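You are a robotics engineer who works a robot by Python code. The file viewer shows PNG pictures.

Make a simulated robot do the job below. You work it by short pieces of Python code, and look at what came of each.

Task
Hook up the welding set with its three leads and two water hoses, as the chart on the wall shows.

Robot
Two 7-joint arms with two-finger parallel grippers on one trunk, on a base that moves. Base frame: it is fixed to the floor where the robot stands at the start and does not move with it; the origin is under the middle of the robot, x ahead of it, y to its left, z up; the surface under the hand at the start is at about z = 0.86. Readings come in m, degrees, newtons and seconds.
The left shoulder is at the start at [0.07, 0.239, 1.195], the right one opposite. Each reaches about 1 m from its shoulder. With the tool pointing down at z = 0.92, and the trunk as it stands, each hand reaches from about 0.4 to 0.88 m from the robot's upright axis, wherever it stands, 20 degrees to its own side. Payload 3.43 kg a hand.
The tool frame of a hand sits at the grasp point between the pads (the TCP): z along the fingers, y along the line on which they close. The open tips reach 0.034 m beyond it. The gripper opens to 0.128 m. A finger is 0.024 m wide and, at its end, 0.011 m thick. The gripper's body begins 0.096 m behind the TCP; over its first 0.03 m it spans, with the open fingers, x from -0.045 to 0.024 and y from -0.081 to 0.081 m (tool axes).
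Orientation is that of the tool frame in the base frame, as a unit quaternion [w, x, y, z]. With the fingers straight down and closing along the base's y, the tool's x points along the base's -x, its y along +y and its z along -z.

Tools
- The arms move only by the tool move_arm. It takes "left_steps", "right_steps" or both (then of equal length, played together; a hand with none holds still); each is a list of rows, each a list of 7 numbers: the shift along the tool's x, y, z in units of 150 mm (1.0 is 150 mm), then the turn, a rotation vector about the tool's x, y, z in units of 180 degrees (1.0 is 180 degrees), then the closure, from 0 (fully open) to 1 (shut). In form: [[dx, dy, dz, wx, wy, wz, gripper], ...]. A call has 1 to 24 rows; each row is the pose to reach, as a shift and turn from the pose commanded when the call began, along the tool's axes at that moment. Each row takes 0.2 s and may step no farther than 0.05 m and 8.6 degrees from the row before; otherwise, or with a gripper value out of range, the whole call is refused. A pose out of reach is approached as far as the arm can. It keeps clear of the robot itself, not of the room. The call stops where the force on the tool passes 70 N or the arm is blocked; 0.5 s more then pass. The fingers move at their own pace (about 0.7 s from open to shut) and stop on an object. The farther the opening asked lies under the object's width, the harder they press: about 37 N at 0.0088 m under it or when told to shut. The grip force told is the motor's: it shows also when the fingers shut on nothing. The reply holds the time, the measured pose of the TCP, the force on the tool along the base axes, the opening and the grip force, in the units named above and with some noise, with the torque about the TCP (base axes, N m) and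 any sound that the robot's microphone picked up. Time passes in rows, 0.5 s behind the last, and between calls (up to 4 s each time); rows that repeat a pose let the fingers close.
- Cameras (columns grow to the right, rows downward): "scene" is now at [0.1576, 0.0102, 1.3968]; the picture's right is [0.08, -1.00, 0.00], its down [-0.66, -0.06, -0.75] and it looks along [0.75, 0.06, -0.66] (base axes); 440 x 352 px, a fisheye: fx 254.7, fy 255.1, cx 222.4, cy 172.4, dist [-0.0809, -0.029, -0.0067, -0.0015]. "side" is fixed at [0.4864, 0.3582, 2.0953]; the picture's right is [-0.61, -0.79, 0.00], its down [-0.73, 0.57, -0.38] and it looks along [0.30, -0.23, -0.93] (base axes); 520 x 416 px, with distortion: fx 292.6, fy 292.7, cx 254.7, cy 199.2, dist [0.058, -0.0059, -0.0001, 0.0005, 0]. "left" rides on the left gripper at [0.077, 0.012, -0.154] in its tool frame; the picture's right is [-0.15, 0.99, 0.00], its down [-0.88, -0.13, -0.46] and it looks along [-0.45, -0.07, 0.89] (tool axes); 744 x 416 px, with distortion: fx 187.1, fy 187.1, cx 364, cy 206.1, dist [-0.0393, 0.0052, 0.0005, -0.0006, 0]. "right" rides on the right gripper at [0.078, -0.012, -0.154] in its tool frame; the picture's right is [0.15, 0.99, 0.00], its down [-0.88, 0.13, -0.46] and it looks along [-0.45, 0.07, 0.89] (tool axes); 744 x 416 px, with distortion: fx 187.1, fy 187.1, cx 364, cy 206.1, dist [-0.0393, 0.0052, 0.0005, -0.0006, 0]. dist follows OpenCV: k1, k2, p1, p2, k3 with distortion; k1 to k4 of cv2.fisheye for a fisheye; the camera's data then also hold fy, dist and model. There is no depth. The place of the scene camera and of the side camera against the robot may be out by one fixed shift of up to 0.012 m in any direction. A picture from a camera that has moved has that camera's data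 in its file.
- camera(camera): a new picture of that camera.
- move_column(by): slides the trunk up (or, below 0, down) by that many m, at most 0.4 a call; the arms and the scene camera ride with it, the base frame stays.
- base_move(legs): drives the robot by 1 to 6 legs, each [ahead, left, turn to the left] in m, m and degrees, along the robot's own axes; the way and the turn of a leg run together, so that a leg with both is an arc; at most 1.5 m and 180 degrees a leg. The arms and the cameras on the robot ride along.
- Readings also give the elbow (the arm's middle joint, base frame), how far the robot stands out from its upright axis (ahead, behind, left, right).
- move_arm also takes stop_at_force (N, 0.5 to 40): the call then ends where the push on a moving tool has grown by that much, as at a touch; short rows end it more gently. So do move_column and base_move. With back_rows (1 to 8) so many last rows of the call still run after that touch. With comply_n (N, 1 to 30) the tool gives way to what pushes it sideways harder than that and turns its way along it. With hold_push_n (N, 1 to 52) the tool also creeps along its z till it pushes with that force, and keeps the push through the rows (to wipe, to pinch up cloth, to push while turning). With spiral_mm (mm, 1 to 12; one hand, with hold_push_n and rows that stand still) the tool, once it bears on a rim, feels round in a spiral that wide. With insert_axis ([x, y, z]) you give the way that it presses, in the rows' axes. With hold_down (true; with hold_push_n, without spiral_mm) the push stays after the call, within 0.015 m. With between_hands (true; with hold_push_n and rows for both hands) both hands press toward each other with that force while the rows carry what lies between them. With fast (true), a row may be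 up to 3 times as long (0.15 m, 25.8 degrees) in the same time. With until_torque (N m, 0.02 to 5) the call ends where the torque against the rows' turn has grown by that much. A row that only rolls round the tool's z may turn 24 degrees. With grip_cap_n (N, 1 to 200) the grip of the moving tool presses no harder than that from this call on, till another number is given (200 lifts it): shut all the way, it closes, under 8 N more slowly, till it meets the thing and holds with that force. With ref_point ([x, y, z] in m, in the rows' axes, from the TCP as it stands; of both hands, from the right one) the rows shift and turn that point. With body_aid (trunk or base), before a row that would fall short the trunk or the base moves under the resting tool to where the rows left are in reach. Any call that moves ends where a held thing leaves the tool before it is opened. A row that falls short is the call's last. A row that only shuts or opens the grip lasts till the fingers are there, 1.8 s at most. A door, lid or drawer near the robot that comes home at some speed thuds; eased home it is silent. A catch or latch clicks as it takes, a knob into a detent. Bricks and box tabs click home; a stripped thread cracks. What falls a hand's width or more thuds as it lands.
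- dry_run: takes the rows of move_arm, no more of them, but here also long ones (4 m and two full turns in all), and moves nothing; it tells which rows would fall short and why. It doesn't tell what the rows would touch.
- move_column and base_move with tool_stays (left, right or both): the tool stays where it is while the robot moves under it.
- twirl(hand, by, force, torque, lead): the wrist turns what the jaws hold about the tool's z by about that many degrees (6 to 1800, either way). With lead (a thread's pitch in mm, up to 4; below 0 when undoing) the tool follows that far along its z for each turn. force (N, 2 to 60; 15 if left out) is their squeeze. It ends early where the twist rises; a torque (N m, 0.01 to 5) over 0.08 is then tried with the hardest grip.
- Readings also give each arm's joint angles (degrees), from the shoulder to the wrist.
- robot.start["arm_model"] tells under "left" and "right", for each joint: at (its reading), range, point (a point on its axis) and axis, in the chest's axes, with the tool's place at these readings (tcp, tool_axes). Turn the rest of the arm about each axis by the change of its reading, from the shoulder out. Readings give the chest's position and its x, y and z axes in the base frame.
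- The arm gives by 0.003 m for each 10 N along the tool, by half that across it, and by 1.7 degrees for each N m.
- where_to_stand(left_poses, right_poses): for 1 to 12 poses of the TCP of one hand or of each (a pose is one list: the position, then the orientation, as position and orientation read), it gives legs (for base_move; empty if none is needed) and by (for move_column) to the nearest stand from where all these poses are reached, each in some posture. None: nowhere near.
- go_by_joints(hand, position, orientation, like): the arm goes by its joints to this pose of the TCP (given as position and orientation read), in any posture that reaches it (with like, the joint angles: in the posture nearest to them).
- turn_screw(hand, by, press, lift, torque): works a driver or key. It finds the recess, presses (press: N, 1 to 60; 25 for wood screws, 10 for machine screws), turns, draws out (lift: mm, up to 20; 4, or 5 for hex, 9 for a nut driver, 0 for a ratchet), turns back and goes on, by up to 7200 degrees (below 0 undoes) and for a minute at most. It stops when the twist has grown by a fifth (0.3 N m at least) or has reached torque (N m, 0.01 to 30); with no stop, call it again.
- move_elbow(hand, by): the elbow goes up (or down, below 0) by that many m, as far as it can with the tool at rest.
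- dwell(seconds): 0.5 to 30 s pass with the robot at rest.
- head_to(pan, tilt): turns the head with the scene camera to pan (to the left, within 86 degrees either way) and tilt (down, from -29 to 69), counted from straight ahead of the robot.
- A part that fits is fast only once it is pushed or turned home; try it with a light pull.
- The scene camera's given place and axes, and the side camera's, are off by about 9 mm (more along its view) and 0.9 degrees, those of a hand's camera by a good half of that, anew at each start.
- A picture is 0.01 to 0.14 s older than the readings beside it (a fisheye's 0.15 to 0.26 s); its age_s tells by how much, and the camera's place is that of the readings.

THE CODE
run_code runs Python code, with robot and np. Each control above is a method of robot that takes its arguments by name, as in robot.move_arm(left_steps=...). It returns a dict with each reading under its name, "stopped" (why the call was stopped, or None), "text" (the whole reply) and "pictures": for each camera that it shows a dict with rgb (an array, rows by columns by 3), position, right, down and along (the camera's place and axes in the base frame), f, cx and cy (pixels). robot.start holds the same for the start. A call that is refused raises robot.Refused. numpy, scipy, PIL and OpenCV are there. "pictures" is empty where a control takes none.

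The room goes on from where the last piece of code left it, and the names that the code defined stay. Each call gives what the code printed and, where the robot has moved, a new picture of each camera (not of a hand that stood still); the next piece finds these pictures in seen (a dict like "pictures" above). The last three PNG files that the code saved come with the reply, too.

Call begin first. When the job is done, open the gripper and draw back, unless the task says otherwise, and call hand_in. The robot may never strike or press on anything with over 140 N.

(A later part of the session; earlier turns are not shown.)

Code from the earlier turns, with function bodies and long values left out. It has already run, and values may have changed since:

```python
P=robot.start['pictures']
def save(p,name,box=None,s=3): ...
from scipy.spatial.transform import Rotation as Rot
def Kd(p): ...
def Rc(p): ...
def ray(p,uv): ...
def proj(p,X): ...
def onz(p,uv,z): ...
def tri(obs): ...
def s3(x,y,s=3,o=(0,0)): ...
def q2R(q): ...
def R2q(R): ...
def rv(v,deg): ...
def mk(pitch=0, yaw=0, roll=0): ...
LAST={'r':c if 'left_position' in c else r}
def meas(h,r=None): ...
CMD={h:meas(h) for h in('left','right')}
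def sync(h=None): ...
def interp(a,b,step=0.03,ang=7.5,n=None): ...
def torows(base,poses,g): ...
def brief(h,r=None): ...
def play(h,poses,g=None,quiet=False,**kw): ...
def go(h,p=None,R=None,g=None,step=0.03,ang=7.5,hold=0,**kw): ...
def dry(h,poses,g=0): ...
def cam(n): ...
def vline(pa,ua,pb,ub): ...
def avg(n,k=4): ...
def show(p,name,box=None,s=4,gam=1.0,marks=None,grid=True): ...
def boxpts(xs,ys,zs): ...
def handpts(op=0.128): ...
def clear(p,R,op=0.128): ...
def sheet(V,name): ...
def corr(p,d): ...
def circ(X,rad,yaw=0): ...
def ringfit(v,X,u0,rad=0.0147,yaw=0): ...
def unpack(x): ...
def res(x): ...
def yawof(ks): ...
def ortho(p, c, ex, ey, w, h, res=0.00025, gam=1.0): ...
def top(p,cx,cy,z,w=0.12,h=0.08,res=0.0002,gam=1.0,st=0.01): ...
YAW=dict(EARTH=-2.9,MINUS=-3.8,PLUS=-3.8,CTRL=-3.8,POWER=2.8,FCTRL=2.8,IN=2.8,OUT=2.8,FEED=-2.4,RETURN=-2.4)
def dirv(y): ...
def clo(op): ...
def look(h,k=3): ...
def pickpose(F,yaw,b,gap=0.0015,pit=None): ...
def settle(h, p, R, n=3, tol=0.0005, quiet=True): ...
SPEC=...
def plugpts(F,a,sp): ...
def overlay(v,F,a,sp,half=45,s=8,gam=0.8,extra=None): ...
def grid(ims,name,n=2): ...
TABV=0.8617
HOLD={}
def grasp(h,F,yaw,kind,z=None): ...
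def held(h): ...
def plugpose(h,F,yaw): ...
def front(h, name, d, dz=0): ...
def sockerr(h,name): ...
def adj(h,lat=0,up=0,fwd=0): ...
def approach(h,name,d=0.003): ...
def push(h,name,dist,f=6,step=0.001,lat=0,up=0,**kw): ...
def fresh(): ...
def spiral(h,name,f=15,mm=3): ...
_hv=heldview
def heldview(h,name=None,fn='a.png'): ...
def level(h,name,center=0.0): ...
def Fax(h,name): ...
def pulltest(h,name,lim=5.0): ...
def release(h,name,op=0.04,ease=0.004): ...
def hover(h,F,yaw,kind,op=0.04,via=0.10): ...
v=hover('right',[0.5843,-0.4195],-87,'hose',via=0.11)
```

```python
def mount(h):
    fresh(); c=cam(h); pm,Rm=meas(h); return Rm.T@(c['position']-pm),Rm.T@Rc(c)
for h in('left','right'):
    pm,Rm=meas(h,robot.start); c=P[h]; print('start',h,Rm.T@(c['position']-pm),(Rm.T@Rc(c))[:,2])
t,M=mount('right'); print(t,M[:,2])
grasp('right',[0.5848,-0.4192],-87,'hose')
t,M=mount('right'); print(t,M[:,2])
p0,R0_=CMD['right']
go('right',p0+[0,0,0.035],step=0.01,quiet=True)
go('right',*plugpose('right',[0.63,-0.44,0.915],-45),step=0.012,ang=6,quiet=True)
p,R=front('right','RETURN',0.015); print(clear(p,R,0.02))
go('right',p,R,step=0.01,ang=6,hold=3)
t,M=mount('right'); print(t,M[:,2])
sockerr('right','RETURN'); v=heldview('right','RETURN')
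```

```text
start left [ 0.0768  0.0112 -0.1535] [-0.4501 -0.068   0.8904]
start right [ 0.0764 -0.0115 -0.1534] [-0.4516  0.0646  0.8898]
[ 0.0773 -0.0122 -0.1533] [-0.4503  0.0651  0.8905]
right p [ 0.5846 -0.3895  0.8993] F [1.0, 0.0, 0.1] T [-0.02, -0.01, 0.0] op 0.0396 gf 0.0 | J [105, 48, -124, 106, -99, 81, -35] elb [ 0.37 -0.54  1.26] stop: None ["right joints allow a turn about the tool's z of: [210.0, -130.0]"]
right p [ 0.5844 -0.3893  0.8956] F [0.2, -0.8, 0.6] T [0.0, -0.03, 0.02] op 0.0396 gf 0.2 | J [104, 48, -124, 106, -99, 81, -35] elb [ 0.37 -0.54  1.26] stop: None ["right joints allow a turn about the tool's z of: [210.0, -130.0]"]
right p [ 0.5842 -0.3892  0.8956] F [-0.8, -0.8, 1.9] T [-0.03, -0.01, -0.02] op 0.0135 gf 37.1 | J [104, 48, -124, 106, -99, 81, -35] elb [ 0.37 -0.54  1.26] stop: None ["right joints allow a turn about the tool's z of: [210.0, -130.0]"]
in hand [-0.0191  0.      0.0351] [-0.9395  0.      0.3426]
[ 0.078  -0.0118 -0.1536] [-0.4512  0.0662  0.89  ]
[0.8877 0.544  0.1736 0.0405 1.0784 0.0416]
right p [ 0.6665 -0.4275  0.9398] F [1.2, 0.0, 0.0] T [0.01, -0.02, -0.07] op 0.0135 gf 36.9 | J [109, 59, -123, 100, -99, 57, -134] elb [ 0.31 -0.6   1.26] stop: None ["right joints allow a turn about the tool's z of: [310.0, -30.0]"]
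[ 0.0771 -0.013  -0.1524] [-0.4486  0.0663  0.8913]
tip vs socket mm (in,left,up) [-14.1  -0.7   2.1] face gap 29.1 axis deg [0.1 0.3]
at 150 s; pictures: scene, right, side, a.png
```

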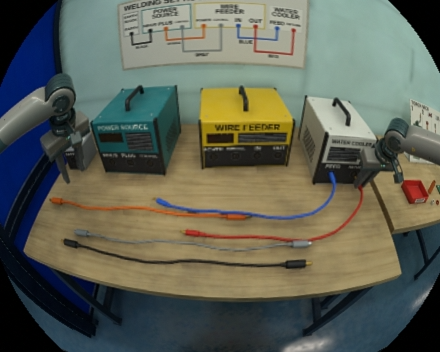

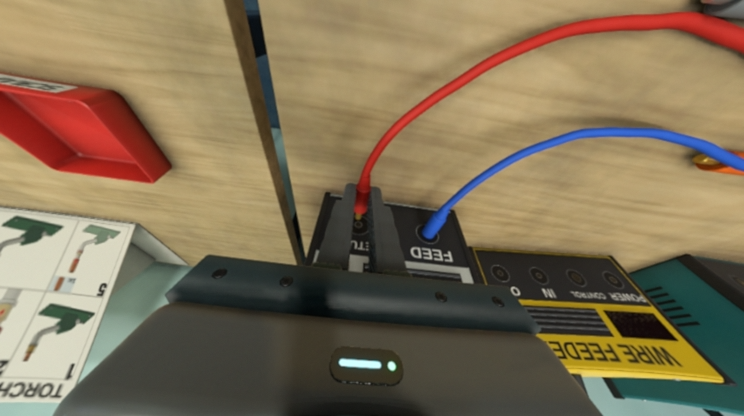

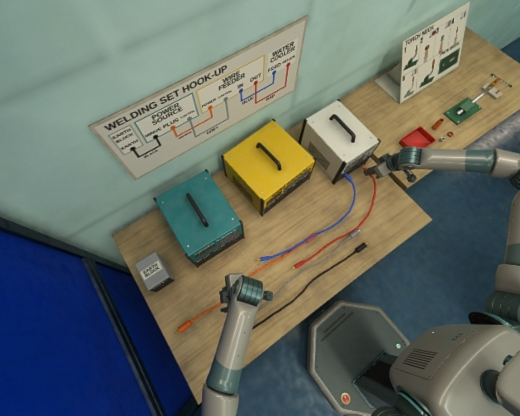

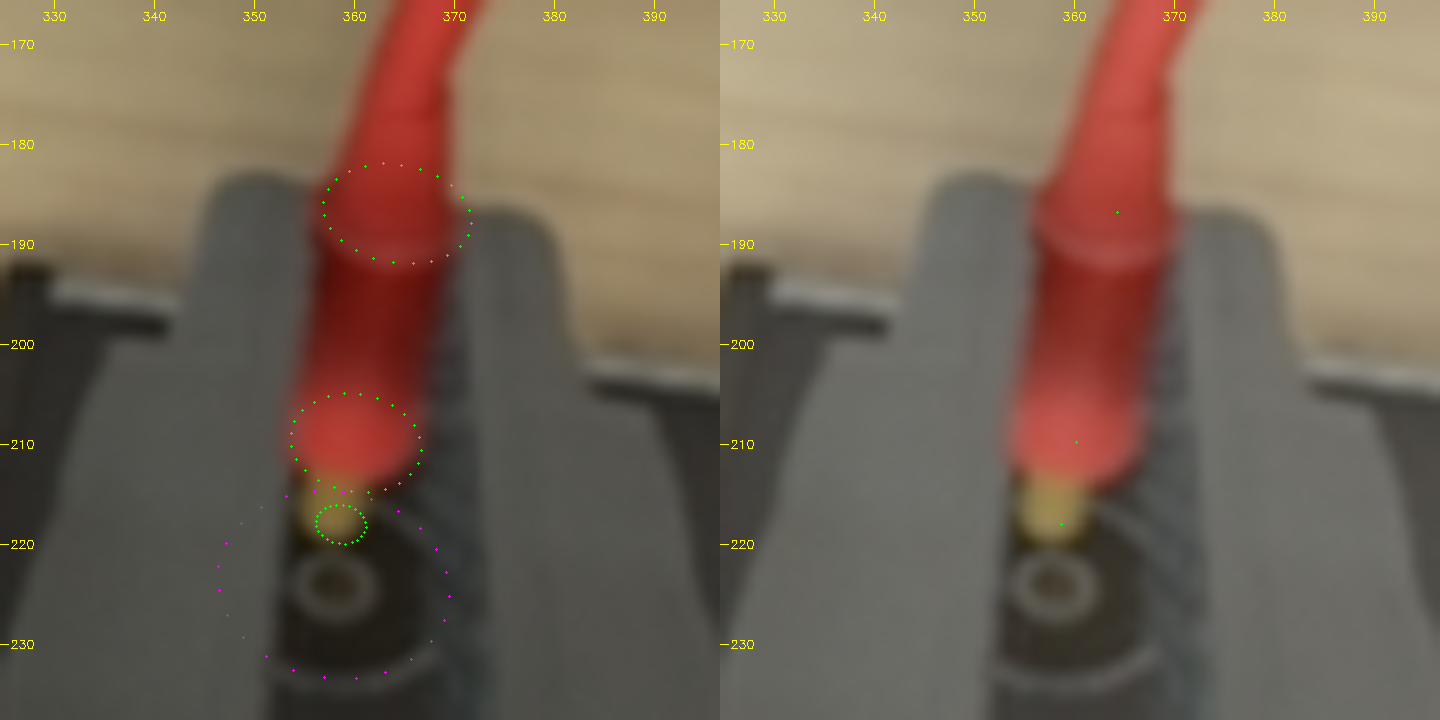

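```python
MOUNT={}
def setmount(h,ts):
    Ms=[];
    pm,Rm=meas(h,robot.start); Ms.append(Rm.T@Rc(P[h])); Ms.append(mount(h)[1])
    MOUNT[h]=(np.array(ts),Rot.from_matrix(Ms).mean().as_matrix())
setmount('right',[0.0772,-0.0121,-0.1532])
tl=mount('left')[0]; print(tl); setmount('left',[0.0772,0.0118,-0.1533])
def tfrom(h,c):
    t,M=MOUNT[h]; R=Rot.from_matrix(Rc(c)@M.T).as_matrix(); return np.array(c['position'])-R@t,R
def tpose(h): return tfrom(h,cam(h))
def held(h):
    pm,Rm=tpose(h); return pm+Rm@HOLD[h]['F'],Rm@HOLD[h]['a']
def grasp(h,F,yaw,kind,z=None):
    sp=SPEC[kind]; p,R=pickpose(F,yaw,sp['b'],gap=-0.0012)
    go(h,p+[0,0,0.01],R,step=0.01,quiet=True)
    go(h,p,R,step=0.003,hold=2,stop_at_force=5,quiet=True)
    dz=tpose(h)[0][2]-p[2]
    if dz>0.0015 and not LAST['r']['stopped']:
        go(h,CMD[h][0]-[0,0,0.6*dz],step=0.003,hold=2,stop_at_force=5,quiet=True)
    play(h,[CMD[h]]*6,g=1.0)
    pm,Rm=tpose(h); F3=np.array([F[0],F[1],TABV+sp['r'] if z is None else z])
    Ft=Rm.T@(F3-pm); Ft[1]=0; a=Rm.T@dirv(yaw); a[1]=0; a/=np.linalg.norm(a)
    HOLD[h]=dict(F=Ft,a=a,kind=kind); print('in hand',Ft,a)
HOLD['right']['F']=np.array([-0.0199,0,0.0355])
def heldview(h,name=None,fn='a.png'): return _hv(h,name,fn)
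def lineup(h,name,d=0.003,up=0.0005,n_it=5,tol=0.5):
    n=dirv(YAW[name]); l=np.cross([0,0,1],n)
    for i in range(n_it):
        e=sockerr(h,name); de=np.array([-d*1000,0,up*1000])-e
        if np.hypot(de[1],de[2])<tol and abs(de[0])<1.5: break
        k=1.0 if i==0 else 0.7
        r=go(h,CMD[h][0]+(de[0]*n+k*de[1]*l+k*de[2]*np.array([0,0,1]))/1000,step=0.003,hold=2,stop_at_force=6,quiet=True)
        if r['stopped']: break
    else: e=sockerr(h,name)
    return e
e=lineup('right','RETURN')
v=heldview('right','RETURN')
e=push('right','RETURN',0.010,6)
```

```text
[ 0.0756  0.0127 -0.1534]
tip vs socket mm (in,left,up) [-13.   -1.5   1. ] face gap 28.0 axis deg [0.1 0.2]
tip vs socket mm (in,left,up) [-3.4  0.2  0.8] face gap 18.4 axis deg [ 0.1 -0.3]
right p [ 0.6772 -0.4273  0.9387] F [-1.6, 1.4, 0.1] T [0.01, 0.05, -0.02] op 0.0135 gf 37.2 | J [108, 58, -122, 98, -97, 58, -135] elb [ 0.32 -0.59  1.26] stop: stopped in row 6 (right hand): the force on the tool changed by as much as was asked; the commanded pose now lies on the row's line, as far along as the tool got ["right joints allow a turn about the tool's z of: [310.0, -30.0]", "stopped in row 6 (right hand): the force on the tool changed by as much as was asked; the commanded pose now lies on the row's line, as far along as the tool got"]
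tip vs socket mm (in,left,up) [-1.2  0.8  1. ] face gap 16.2 axis deg [-0.  -0.5]
at 158 s; pictures: scene, right, side, a.png
```

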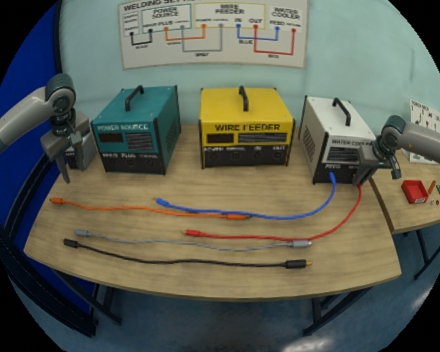

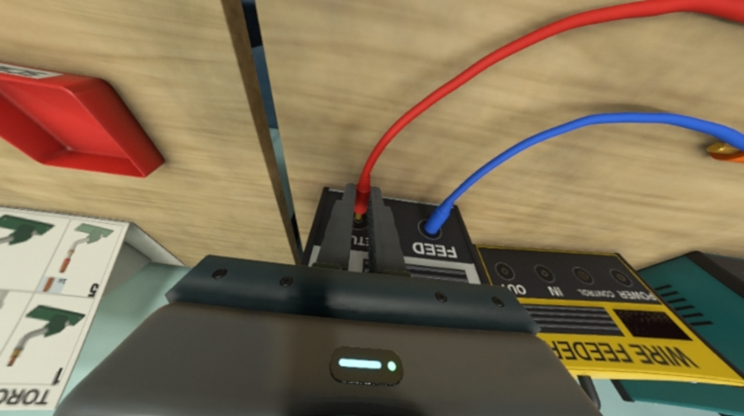

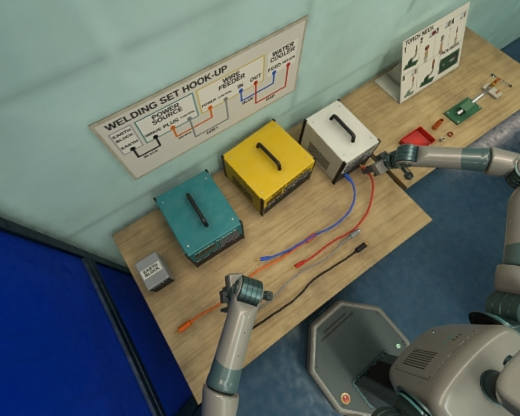

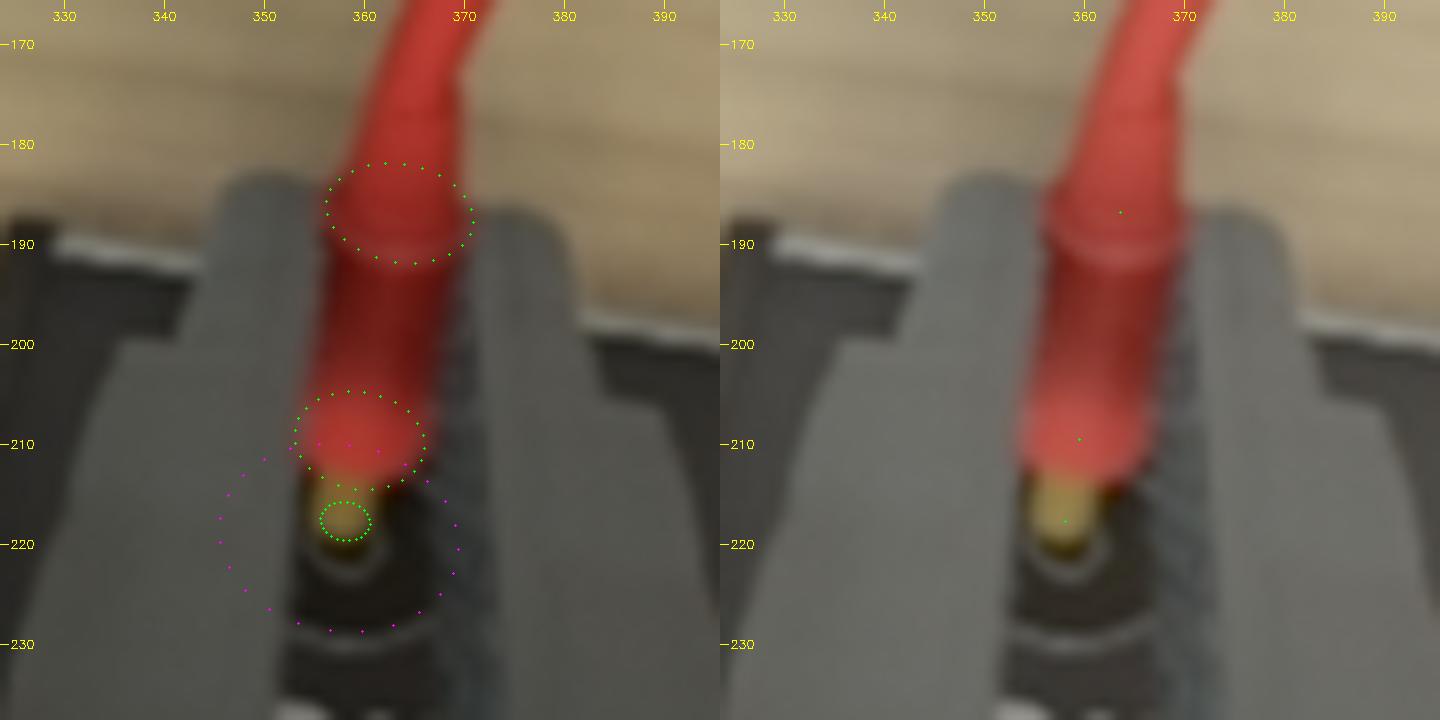

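```python
v=heldview('right','RETURN','b.png')
def spiral(h,name,f=15,mm=3):
    a=HOLD[h]['a']; tip=HOLD[h]['F']+a*SPEC[HOLD[h]['kind']]['pl']
    r=play(h,[CMD[h]]*3,hold_push_n=f,spiral_mm=mm,insert_axis=[float(x) for x in a],ref_point=[float(x) for x in tip]); return sockerr(h,name)
e=spiral('right','RETURN',12,3)
v=heldview('right','RETURN')
```

```text
right p [ 0.6899 -0.4273  0.9404] F [-2.2, -0.3, 0.8] T [-0.05, 0.04, -0.05] op 0.0135 gf 36.6 | J [107, 57, -121, 95, -96, 58, -136] elb [ 0.32 -0.58  1.26] stop: stopped in row 3 (right hand): it sank and bears again, or is held from two sides; the commanded pose is now the measured one ["right joints allow a turn about the tool's z of: [310.0, -30.0]", 'the right tool went since the first touch: [0.0111, -0.0001, 0.0023]', 'stopped in row 3 (right hand): it sank and bears again, or is held from two sides; the commanded pose is now the measured one']
tip vs socket mm (in,left,up) [9.6 1.3 2.1] face gap 5.4 axis deg [-0.1 -0.4]
at 171 s; pictures: scene, right, side, b.png, a.png
```

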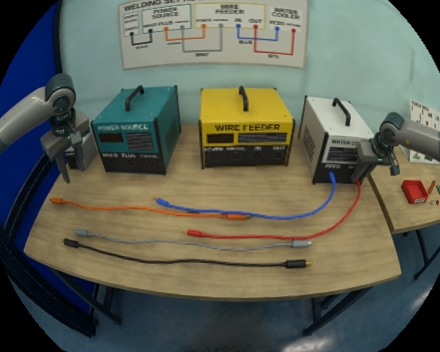

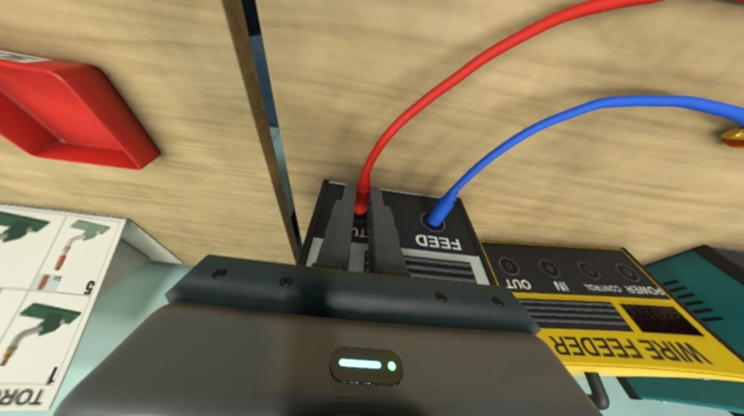

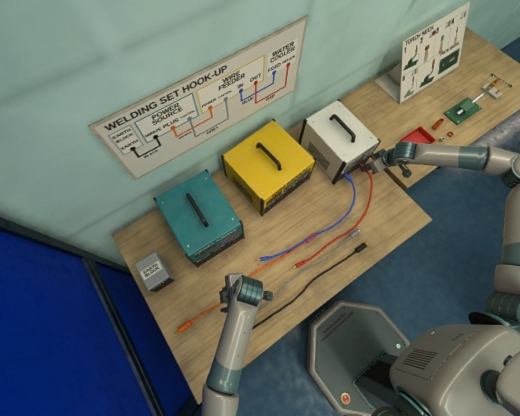

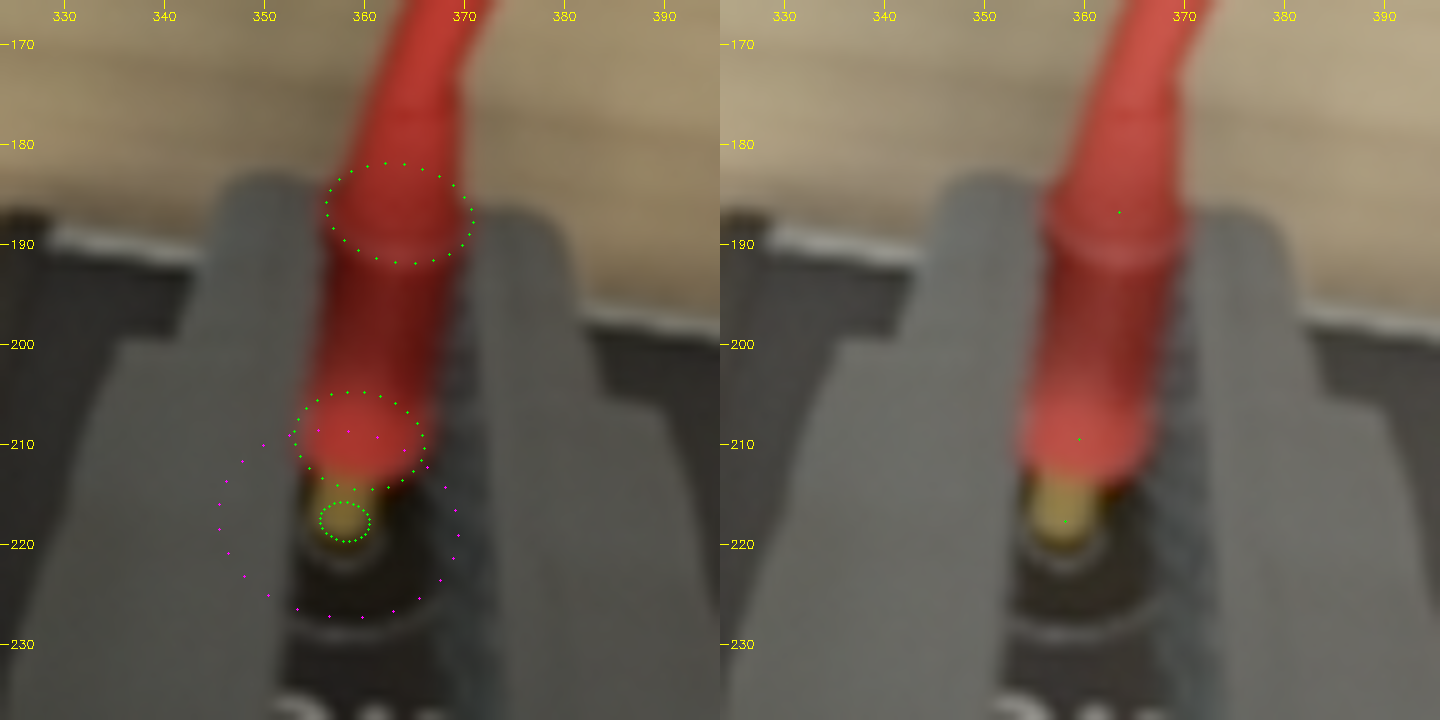

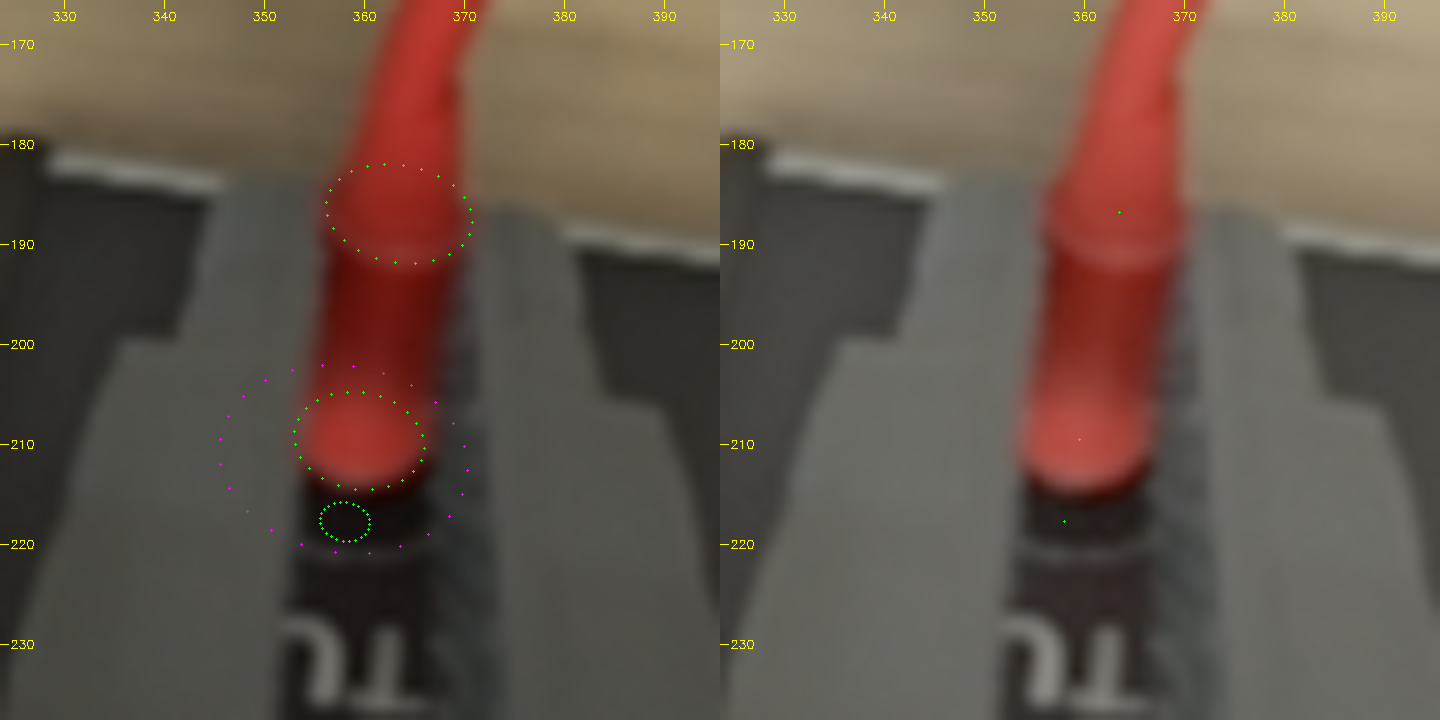

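```python
def home(h,name,f=22,dist=0.016):
    e=push(h,name,dist,f); return 'snap' in LAST['r']['text'] or 'click' in LAST['r']['text']
ok=home('right','RETURN'); print('snap',ok)
v=heldview('right','RETURN')
if ok: pulltest('right','RETURN')
```

```text
right p [ 0.6947 -0.4263  0.9412] F [-7.3, 0.2, 2.3] T [0.0, 0.06, -0.05] op 0.0135 gf 37.4 | J [106, 56, -120, 93, -94, 58, -138] elb [ 0.33 -0.57  1.26] stop: stopped in row 16 (right hand): the force on the tool changed by as much as was asked; the commanded pose now lies on the row's line, as far along as the tool got ["right joints allow a turn about the tool's z of: [310.0, -30.0]", 'heard: snap', "stopped in row 16 (right hand): the force on the tool changed by as much as was asked; the commanded pose now lies on the row's line, as far along as the tool got"]
tip vs socket mm (in,left,up) [13.8  1.1  2.5] face gap 1.2 axis deg [-0.2 -1.3]
snap True
  axial F -7.3 [-7.28  0.89  1.57] moved -0.3 mm
  axial F -3.0 [-2.98  0.75  0.17] moved -0.4 mm
  axial F -0.7 [-0.66  1.11 -2.04] moved -0.4 mm
  !! off command by 0.004
  axial F 2.5 [ 2.52  0.29 -0.54] moved 0.5 mm
  !! off command by 0.0049
  axial F 4.7 [ 4.7  -0.27 -0.14] moved 0.4 mm
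  !! off command by 0.0058
  axial F 8.0 [ 8.06  0.21 -2.83] moved 0.4 mm
at 180 s; pictures: scene, right, side, a.png
```

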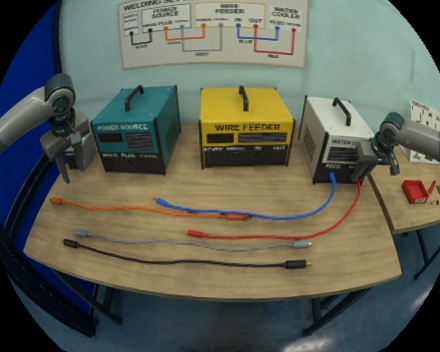

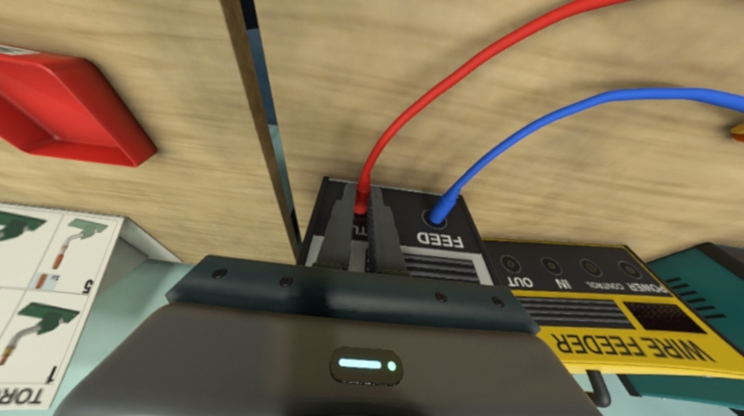

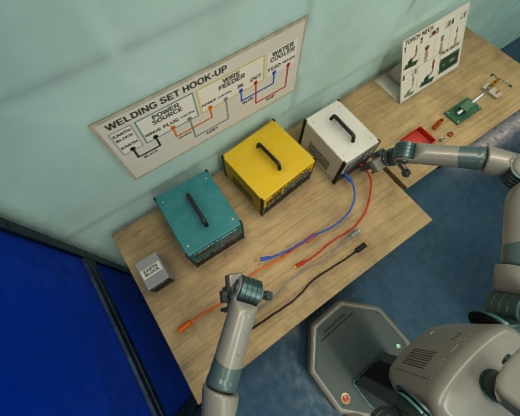

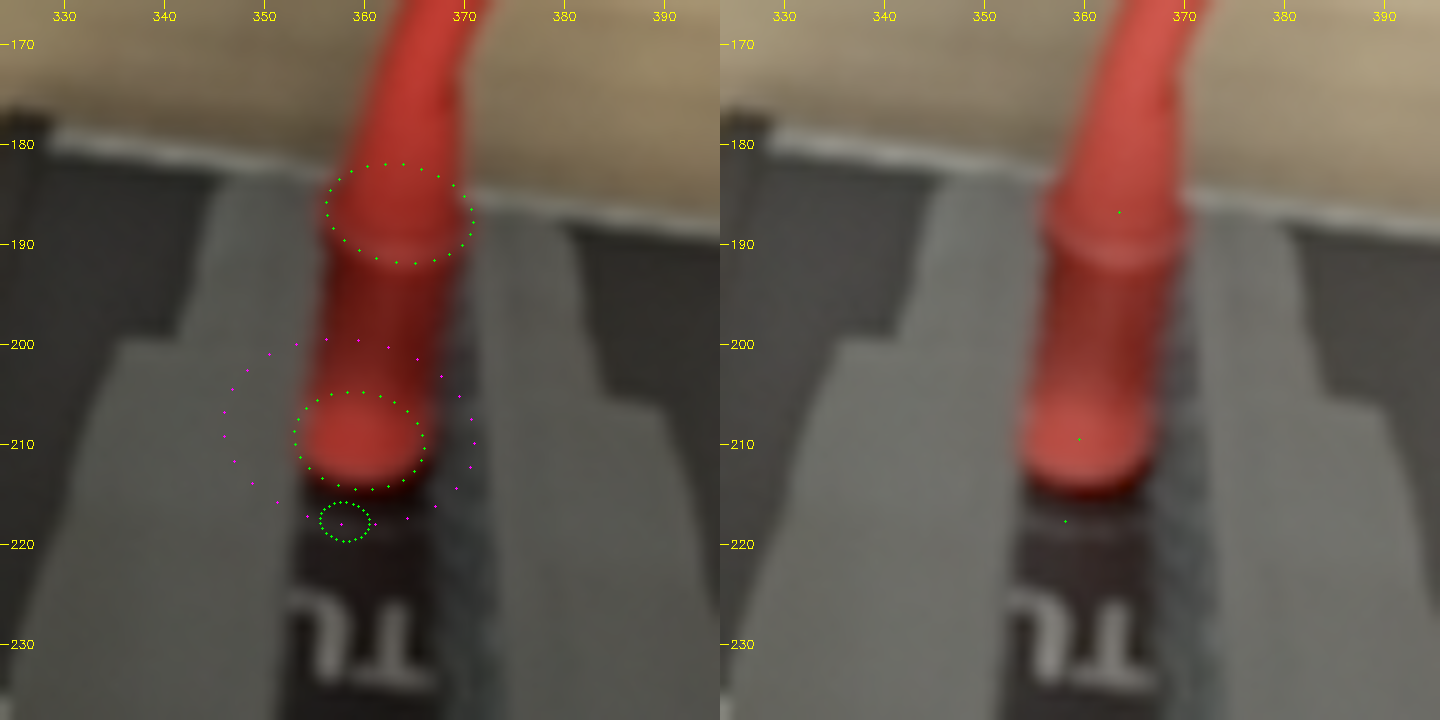

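```python
release('right','RETURN',ease=0.003)
go('right',[0.60,-0.25,1.06],mk(20,10))
go('right',[0.56,0.02,1.03],mk(15,50),hold=2)
v=look('right'); grid([top(v,0.58,0.08,TABV+0.0075,0.36,0.24,0.0003,st=0.02)],'a.png',1)
p,R=pickpose([0.535,0.11],88,0.019)
dry('right',[(p+[0,0,0.1],R),(p,R),(p+[0,0,0.1],R),front('right','OUT',0.02)])
```

```text
F before opening [2.4, 0.9, -1.7]
right p [ 0.6484 -0.4229  1.0135] F [-0.2, 0.2, -0.2] T [0.0, 0.01, -0.01] op 0.0394 gf 0.0 | J [115, 62, -119, 104, -94, 66, -135] elb [ 0.28 -0.6   1.28] stop: None ["right joints allow a turn about the tool's z of: [300.0, -30.0]"]
right p [ 0.6005 -0.2509  1.0603] F [0.2, -0.3, -0.1] T [0.0, 0.0, -0.01] op 0.0394 gf 0.0 | J [118, 50, -114, 118, -92, 69, -122] elb [ 0.34 -0.55  1.33] stop: None ["right joints allow a turn about the tool's z of: [290.0, -50.0]"]
right p [0.5616 0.0192 1.0308] F [-0.8, 0.0, 0.5] T [0.02, 0.03, -0.04] op 0.0394 gf 0.2 | J [110, 20, -106, 110, -84, 64, -141] elb [ 0.47 -0.35  1.34] stop: None ["right joints allow a turn about the tool's z of: [340.0, -30.0]"]
right hand would fall short: row 1, 2, 3, 4 (row 1: joint 7 at its end (1 is at the shoulder); short by 0.013 m and 7.0 degrees; another posture of the arm reaches the last pose; with body_aid the robot looks for a place from which the rows are in reach)
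at 189 s; pictures: scene, right, side, a.png
```

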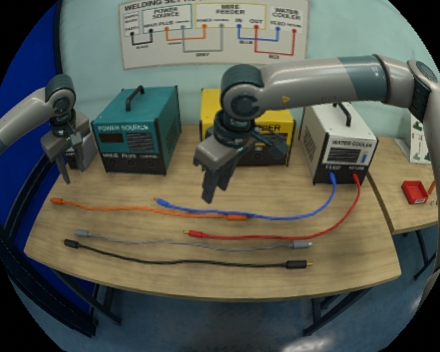

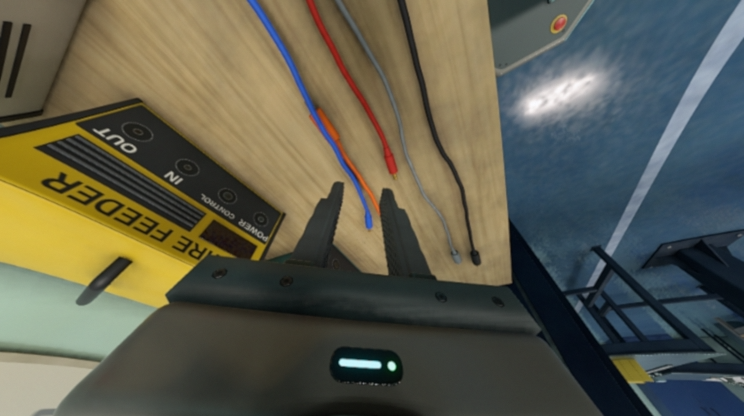

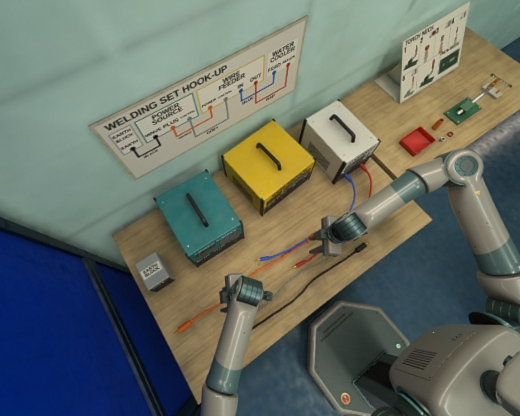

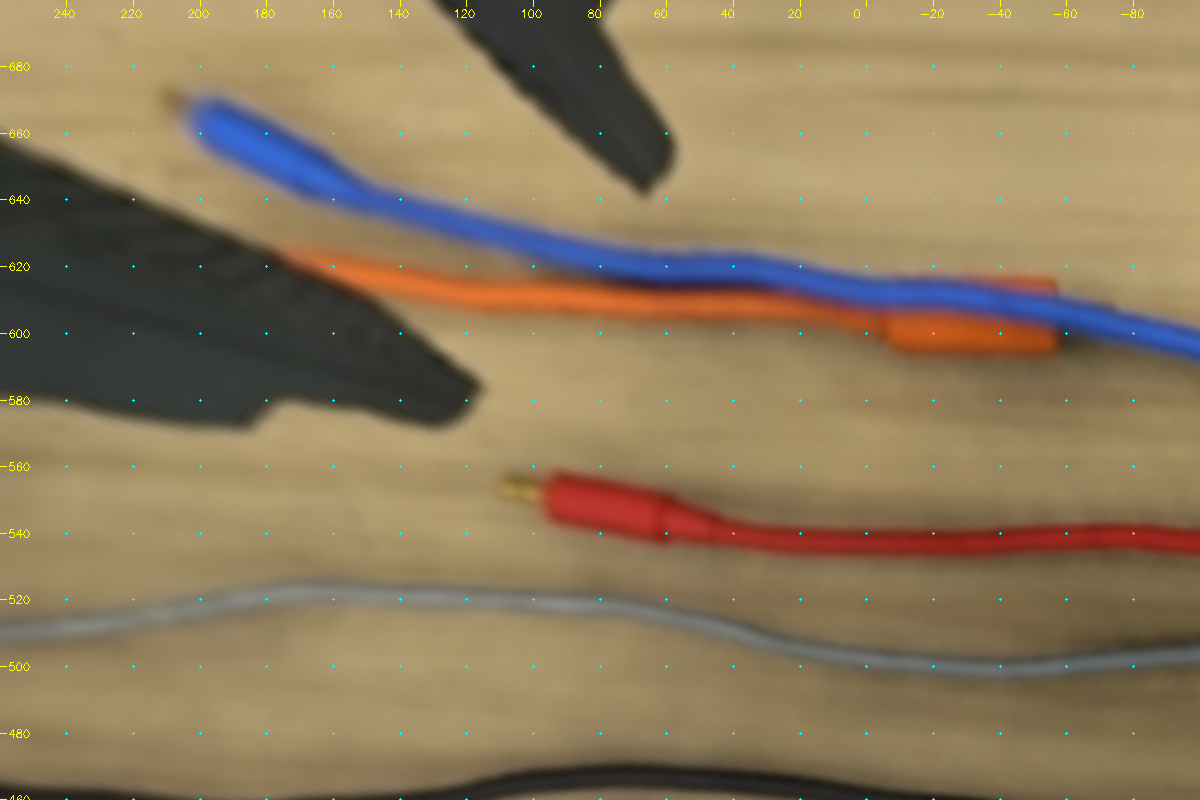

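```python
p,R=pickpose([0.551,0.094],77,0.019)
r=dry('right',[(p+[0,0,0.1],R),(p,R),(p+[0,0,0.1],R),front('right','OUT',0.02)])
if 'every row' in r['text']:
    v=hover('right',[0.551,0.094],77,'hose',op=0.028)
```

```text
every row is in reach
clear [0.5123 0.2106 0.1859 0.2639 0.6475]
right p [0.5455 0.063  0.9973] F [-0.4, -0.4, 0.2] T [0.02, 0.0, 0.04] op 0.0277 gf 0.1 | J [104, 18, -104, 108, -85, 58, -168] elb [ 0.48 -0.35  1.29] stop: None ["right joints allow a turn about the tool's z of: [360.0, 0.0]"]
right p [0.5462 0.0626 0.9259] F [0.0, -0.6, -0.1] T [0.02, 0.02, -0.05] op 0.0277 gf 0.0 | J [97, 18, -108, 108, -93, 54, -166] elb [ 0.49 -0.34  1.25] stop: None ["right joints allow a turn about the tool's z of: [340.0, 0.0]"]
at 193 s; pictures: scene, right, side, a.png
```

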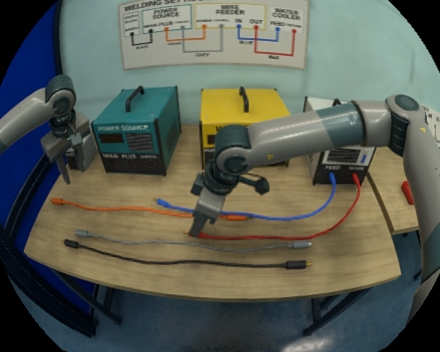

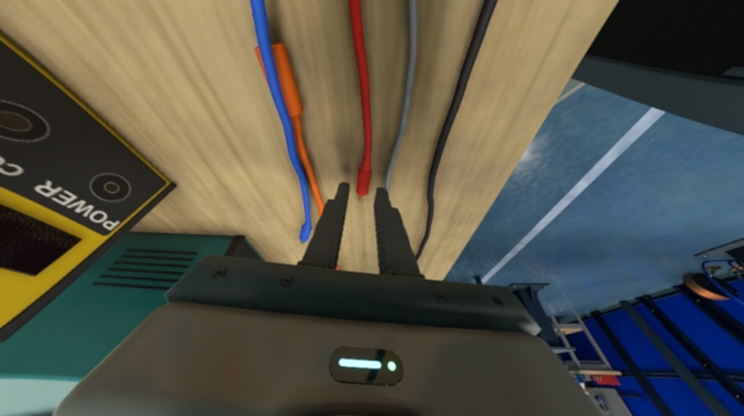

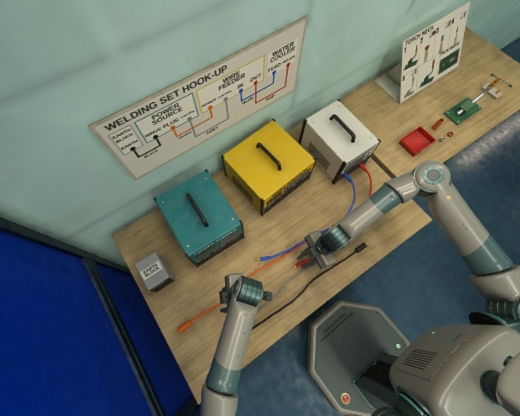

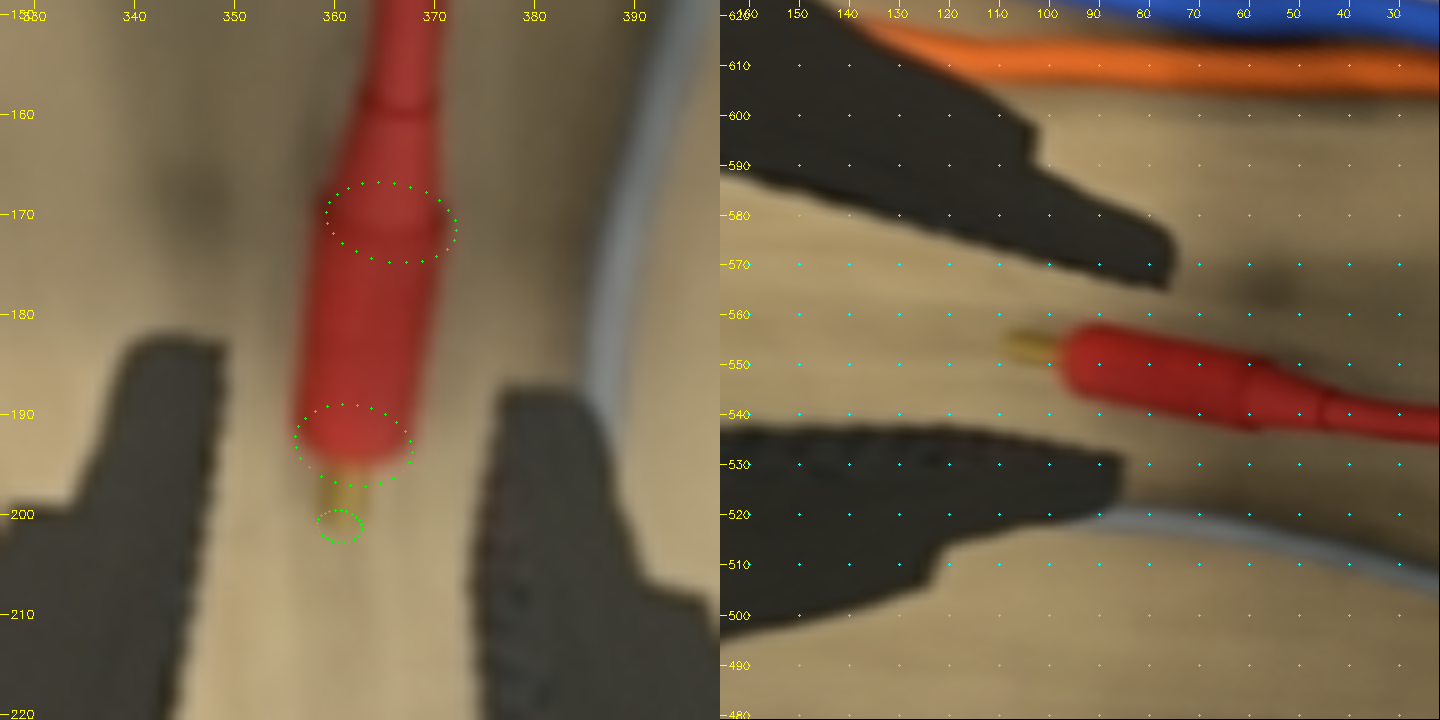

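```python
play('right',[CMD['right']]*3,g=clo(0.024),quiet=True)
grasp('right',[0.5517,0.0925],78,'hose')
p0,R0_=CMD['right']
go('right',p0+[0,-0.01,0.05],step=0.012,quiet=True)
go('right',*plugpose('right',[0.64,0.02,0.97],55),step=0.015,ang=6)
go('right',*plugpose('right',[0.73,-0.10,0.95],25),step=0.015,ang=6)
p,R=front('right','OUT',0.015,0.002); print(clear(p,R,0.02))
go('right',p,R,step=0.012,ang=6,hold=3)
sockerr('right','OUT'); v=heldview('right','OUT')
```

```text
right p [0.5466 0.0594 0.8961] F [-0.2, -0.1, 0.0] T [0.02, 0.0, 0.05] op 0.0134 gf 37.2 | J [95, 17, -109, 107, -95, 52, -167] elb [ 0.49 -0.34  1.23] stop: None ["right joints allow a turn about the tool's z of: [340.0, 0.0]"]
in hand [-0.0232  0.      0.037 ] [-0.9424  0.      0.3345]
right p [ 0.6203 -0.0101  0.9966] F [0.1, -0.9, -0.6] T [0.01, -0.04, 0.03] op 0.0134 gf 37.0 | J [104, 24, -106, 104, -88, 59, -156] elb [ 0.46 -0.39  1.29] stop: None ["right joints allow a turn about the tool's z of: [330.0, -10.0]"]
right p [ 0.7014 -0.1171  0.9774] F [-0.6, 0.2, -0.8] T [0.0, -0.02, 0.0] op 0.0134 gf 37.1 | J [104, 30, -112, 96, -92, 60, -137] elb [ 0.45 -0.43  1.29] stop: None ["right joints allow a turn about the tool's z of: [310.0, -30.0]"]
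[0.6331 0.2858 0.0341 0.0298 0.8346 0.0449]
right p [ 0.7577 -0.1821  0.9384] F [-0.5, -0.2, -0.8] T [-0.01, 0.01, -0.02] op 0.0134 gf 36.8 | J [101, 29, -114, 86, -96, 61, -123] elb [ 0.45 -0.42  1.26] stop: None ["right joints allow a turn about the tool's z of: [300.0, -40.0]"]
tip vs socket mm (in,left,up) [-15.5  -0.6   0.2] face gap 30.5 axis deg [ 0.2 -0.2]
at 206 s; pictures: scene, right, side, a.png
```

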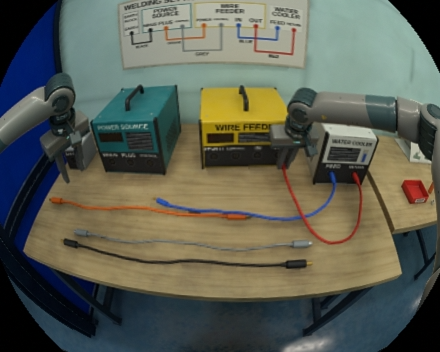

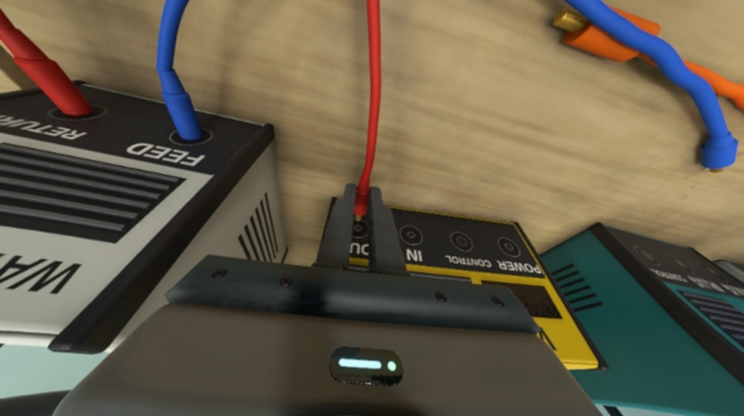

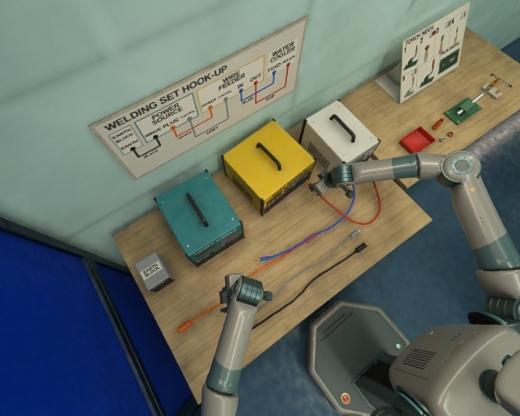

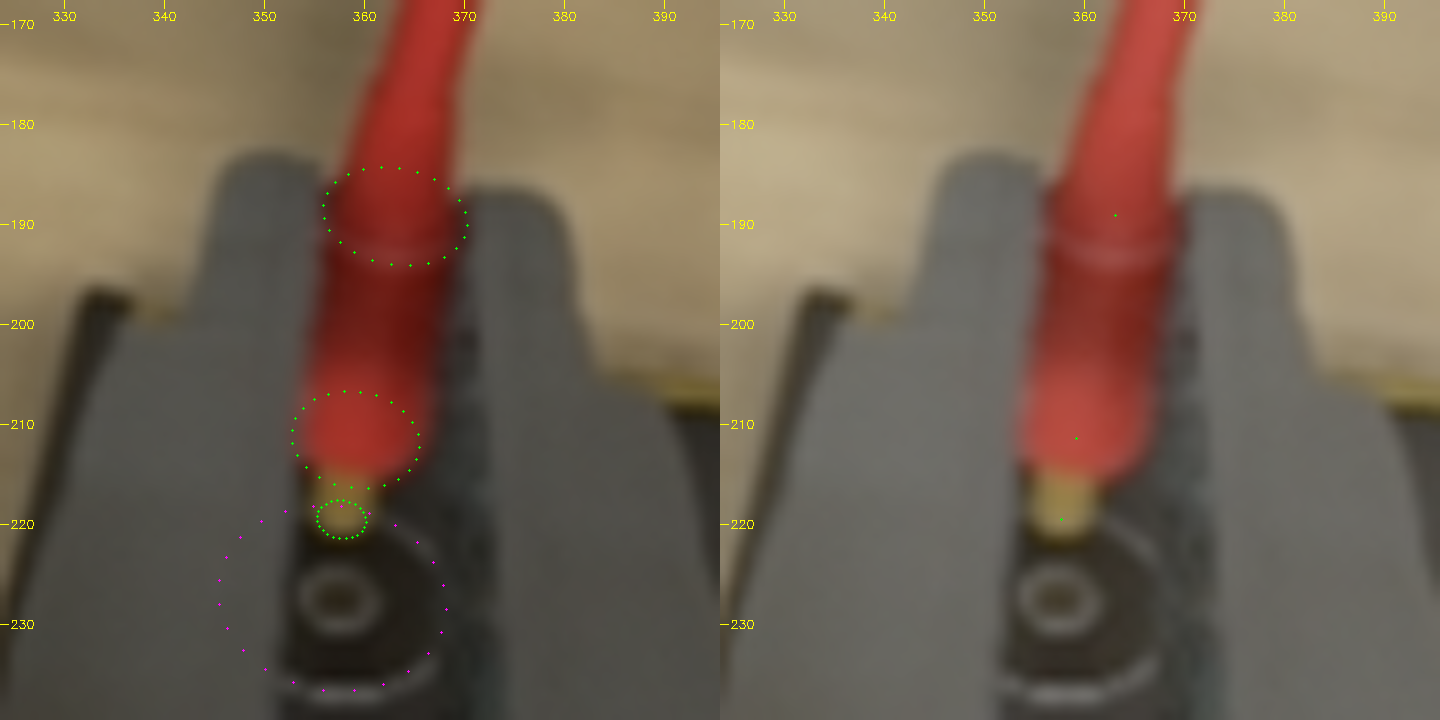

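```python
def enter(h,name,up=0.0018):
    e=lineup(h,name,up=up)
    e=push(h,name,0.012,6)
    if e[0]<3:
        e=spiral(h,name,12,3)
    return e
e=enter('right','OUT')
ok=False
if e[0]>5:
    ok=home('right','OUT'); print('snap',ok)
v=heldview('right','OUT')
if ok: pulltest('right','OUT')
```

```text
tip vs socket mm (in,left,up) [-15.5  -0.6   0.2] face gap 30.5 axis deg [ 0.2 -0.2]
tip vs socket mm (in,left,up) [-3.4 -1.   2.4] face gap 18.4 axis deg [ 0.1 -0.3]
tip vs socket mm (in,left,up) [-3.  -0.7  2.2] face gap 18.0 axis deg [ 0.1 -0.3]
tip vs socket mm (in,left,up) [-2.   1.   2.3] face gap 17.0 axis deg [ 0.2 -0.2]
tip vs socket mm (in,left,up) [-3.2 -0.7  2.4] face gap 18.2 axis deg [ 0.1 -0.1]
tip vs socket mm (in,left,up) [-2.5 -0.1 -0.2] face gap 17.5 axis deg [ 0.1 -0.2]
right p [ 0.7741 -0.1796  0.9411] F [-1.3, -0.4, 1.2] T [-0.02, 0.01, -0.01] op 0.0134 gf 37.3 | J [100, 28, -113, 82, -95, 61, -126] elb [ 0.46 -0.41  1.26] stop: stopped in row 8 (right hand): the force on the tool changed by as much as was asked; the commanded pose now lies on the row's line, as far along as the tool got ["right joints allow a turn about the tool's z of: [300.0, -40.0]", "stopped in row 8 (right hand): the force on the tool changed by as much as was asked; the commanded pose now lies on the row's line, as far along as the tool got"]
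tip vs socket mm (in,left,up) [0.8 0.6 1.1] face gap 14.2 axis deg [ 0.1 -0.2]
right p [ 0.7841 -0.1784  0.9426] F [-2.5, 0.1, 0.1] T [-0.02, 0.0, 0.0] op 0.0134 gf 37.2 | J [100, 26, -112, 77, -92, 63, -130] elb [ 0.46 -0.4   1.25] stop: stopped in row 3 (right hand): it sank and bears again, or is held from two sides; the commanded pose is now the measured one ["right joints allow a turn about the tool's z of: [300.0, -40.0]", 'the right tool went since the first touch: [0.0104, 0.001, 0.0022]', 'stopped in row 3 (right hand): it sank and bears again, or is held from two sides; the commanded pose is now the measured one']
tip vs socket mm (in,left,up) [10.   0.5  2.4] face gap 5.0 axis deg [-0. -2.]
right p [ 0.7891 -0.1769  0.9432] F [-8.6, -0.2, 1.4] T [-0.01, 0.03, -0.02] op 0.0134 gf 37.3 | J [99, 25, -112, 75, -90, 64, -132] elb [ 0.47 -0.39  1.25] stop: stopped in row 15 (right hand): the force on the tool changed by as much as was asked; the commanded pose now lies on the row's line, as far along as the tool got ["right joints allow a turn about the tool's z of: [300.0, -40.0]", 'heard: snap', "stopped in row 15 (right hand): the force on the tool changed by as much as was asked; the commanded pose now lies on the row's line, as far along as the tool got"]
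tip vs socket mm (in,left,up) [15.2  0.6  2.6] face gap -0.2 axis deg [-0.1 -2.8]
snap True
  axial F -7.0 [-7.05 -0.12  1.26] moved -0.3 mm
  axial F -4.2 [-4.19 -0.21  0.13] moved -0.7 mm
  axial F 4.1 [ 4.2  -1.4  -0.54] moved -0.9 mm
  axial F 6.7 [ 6.88 -3.03 -0.37] moved -1.1 mm
at 226 s; pictures: scene, right, side, a.png
```

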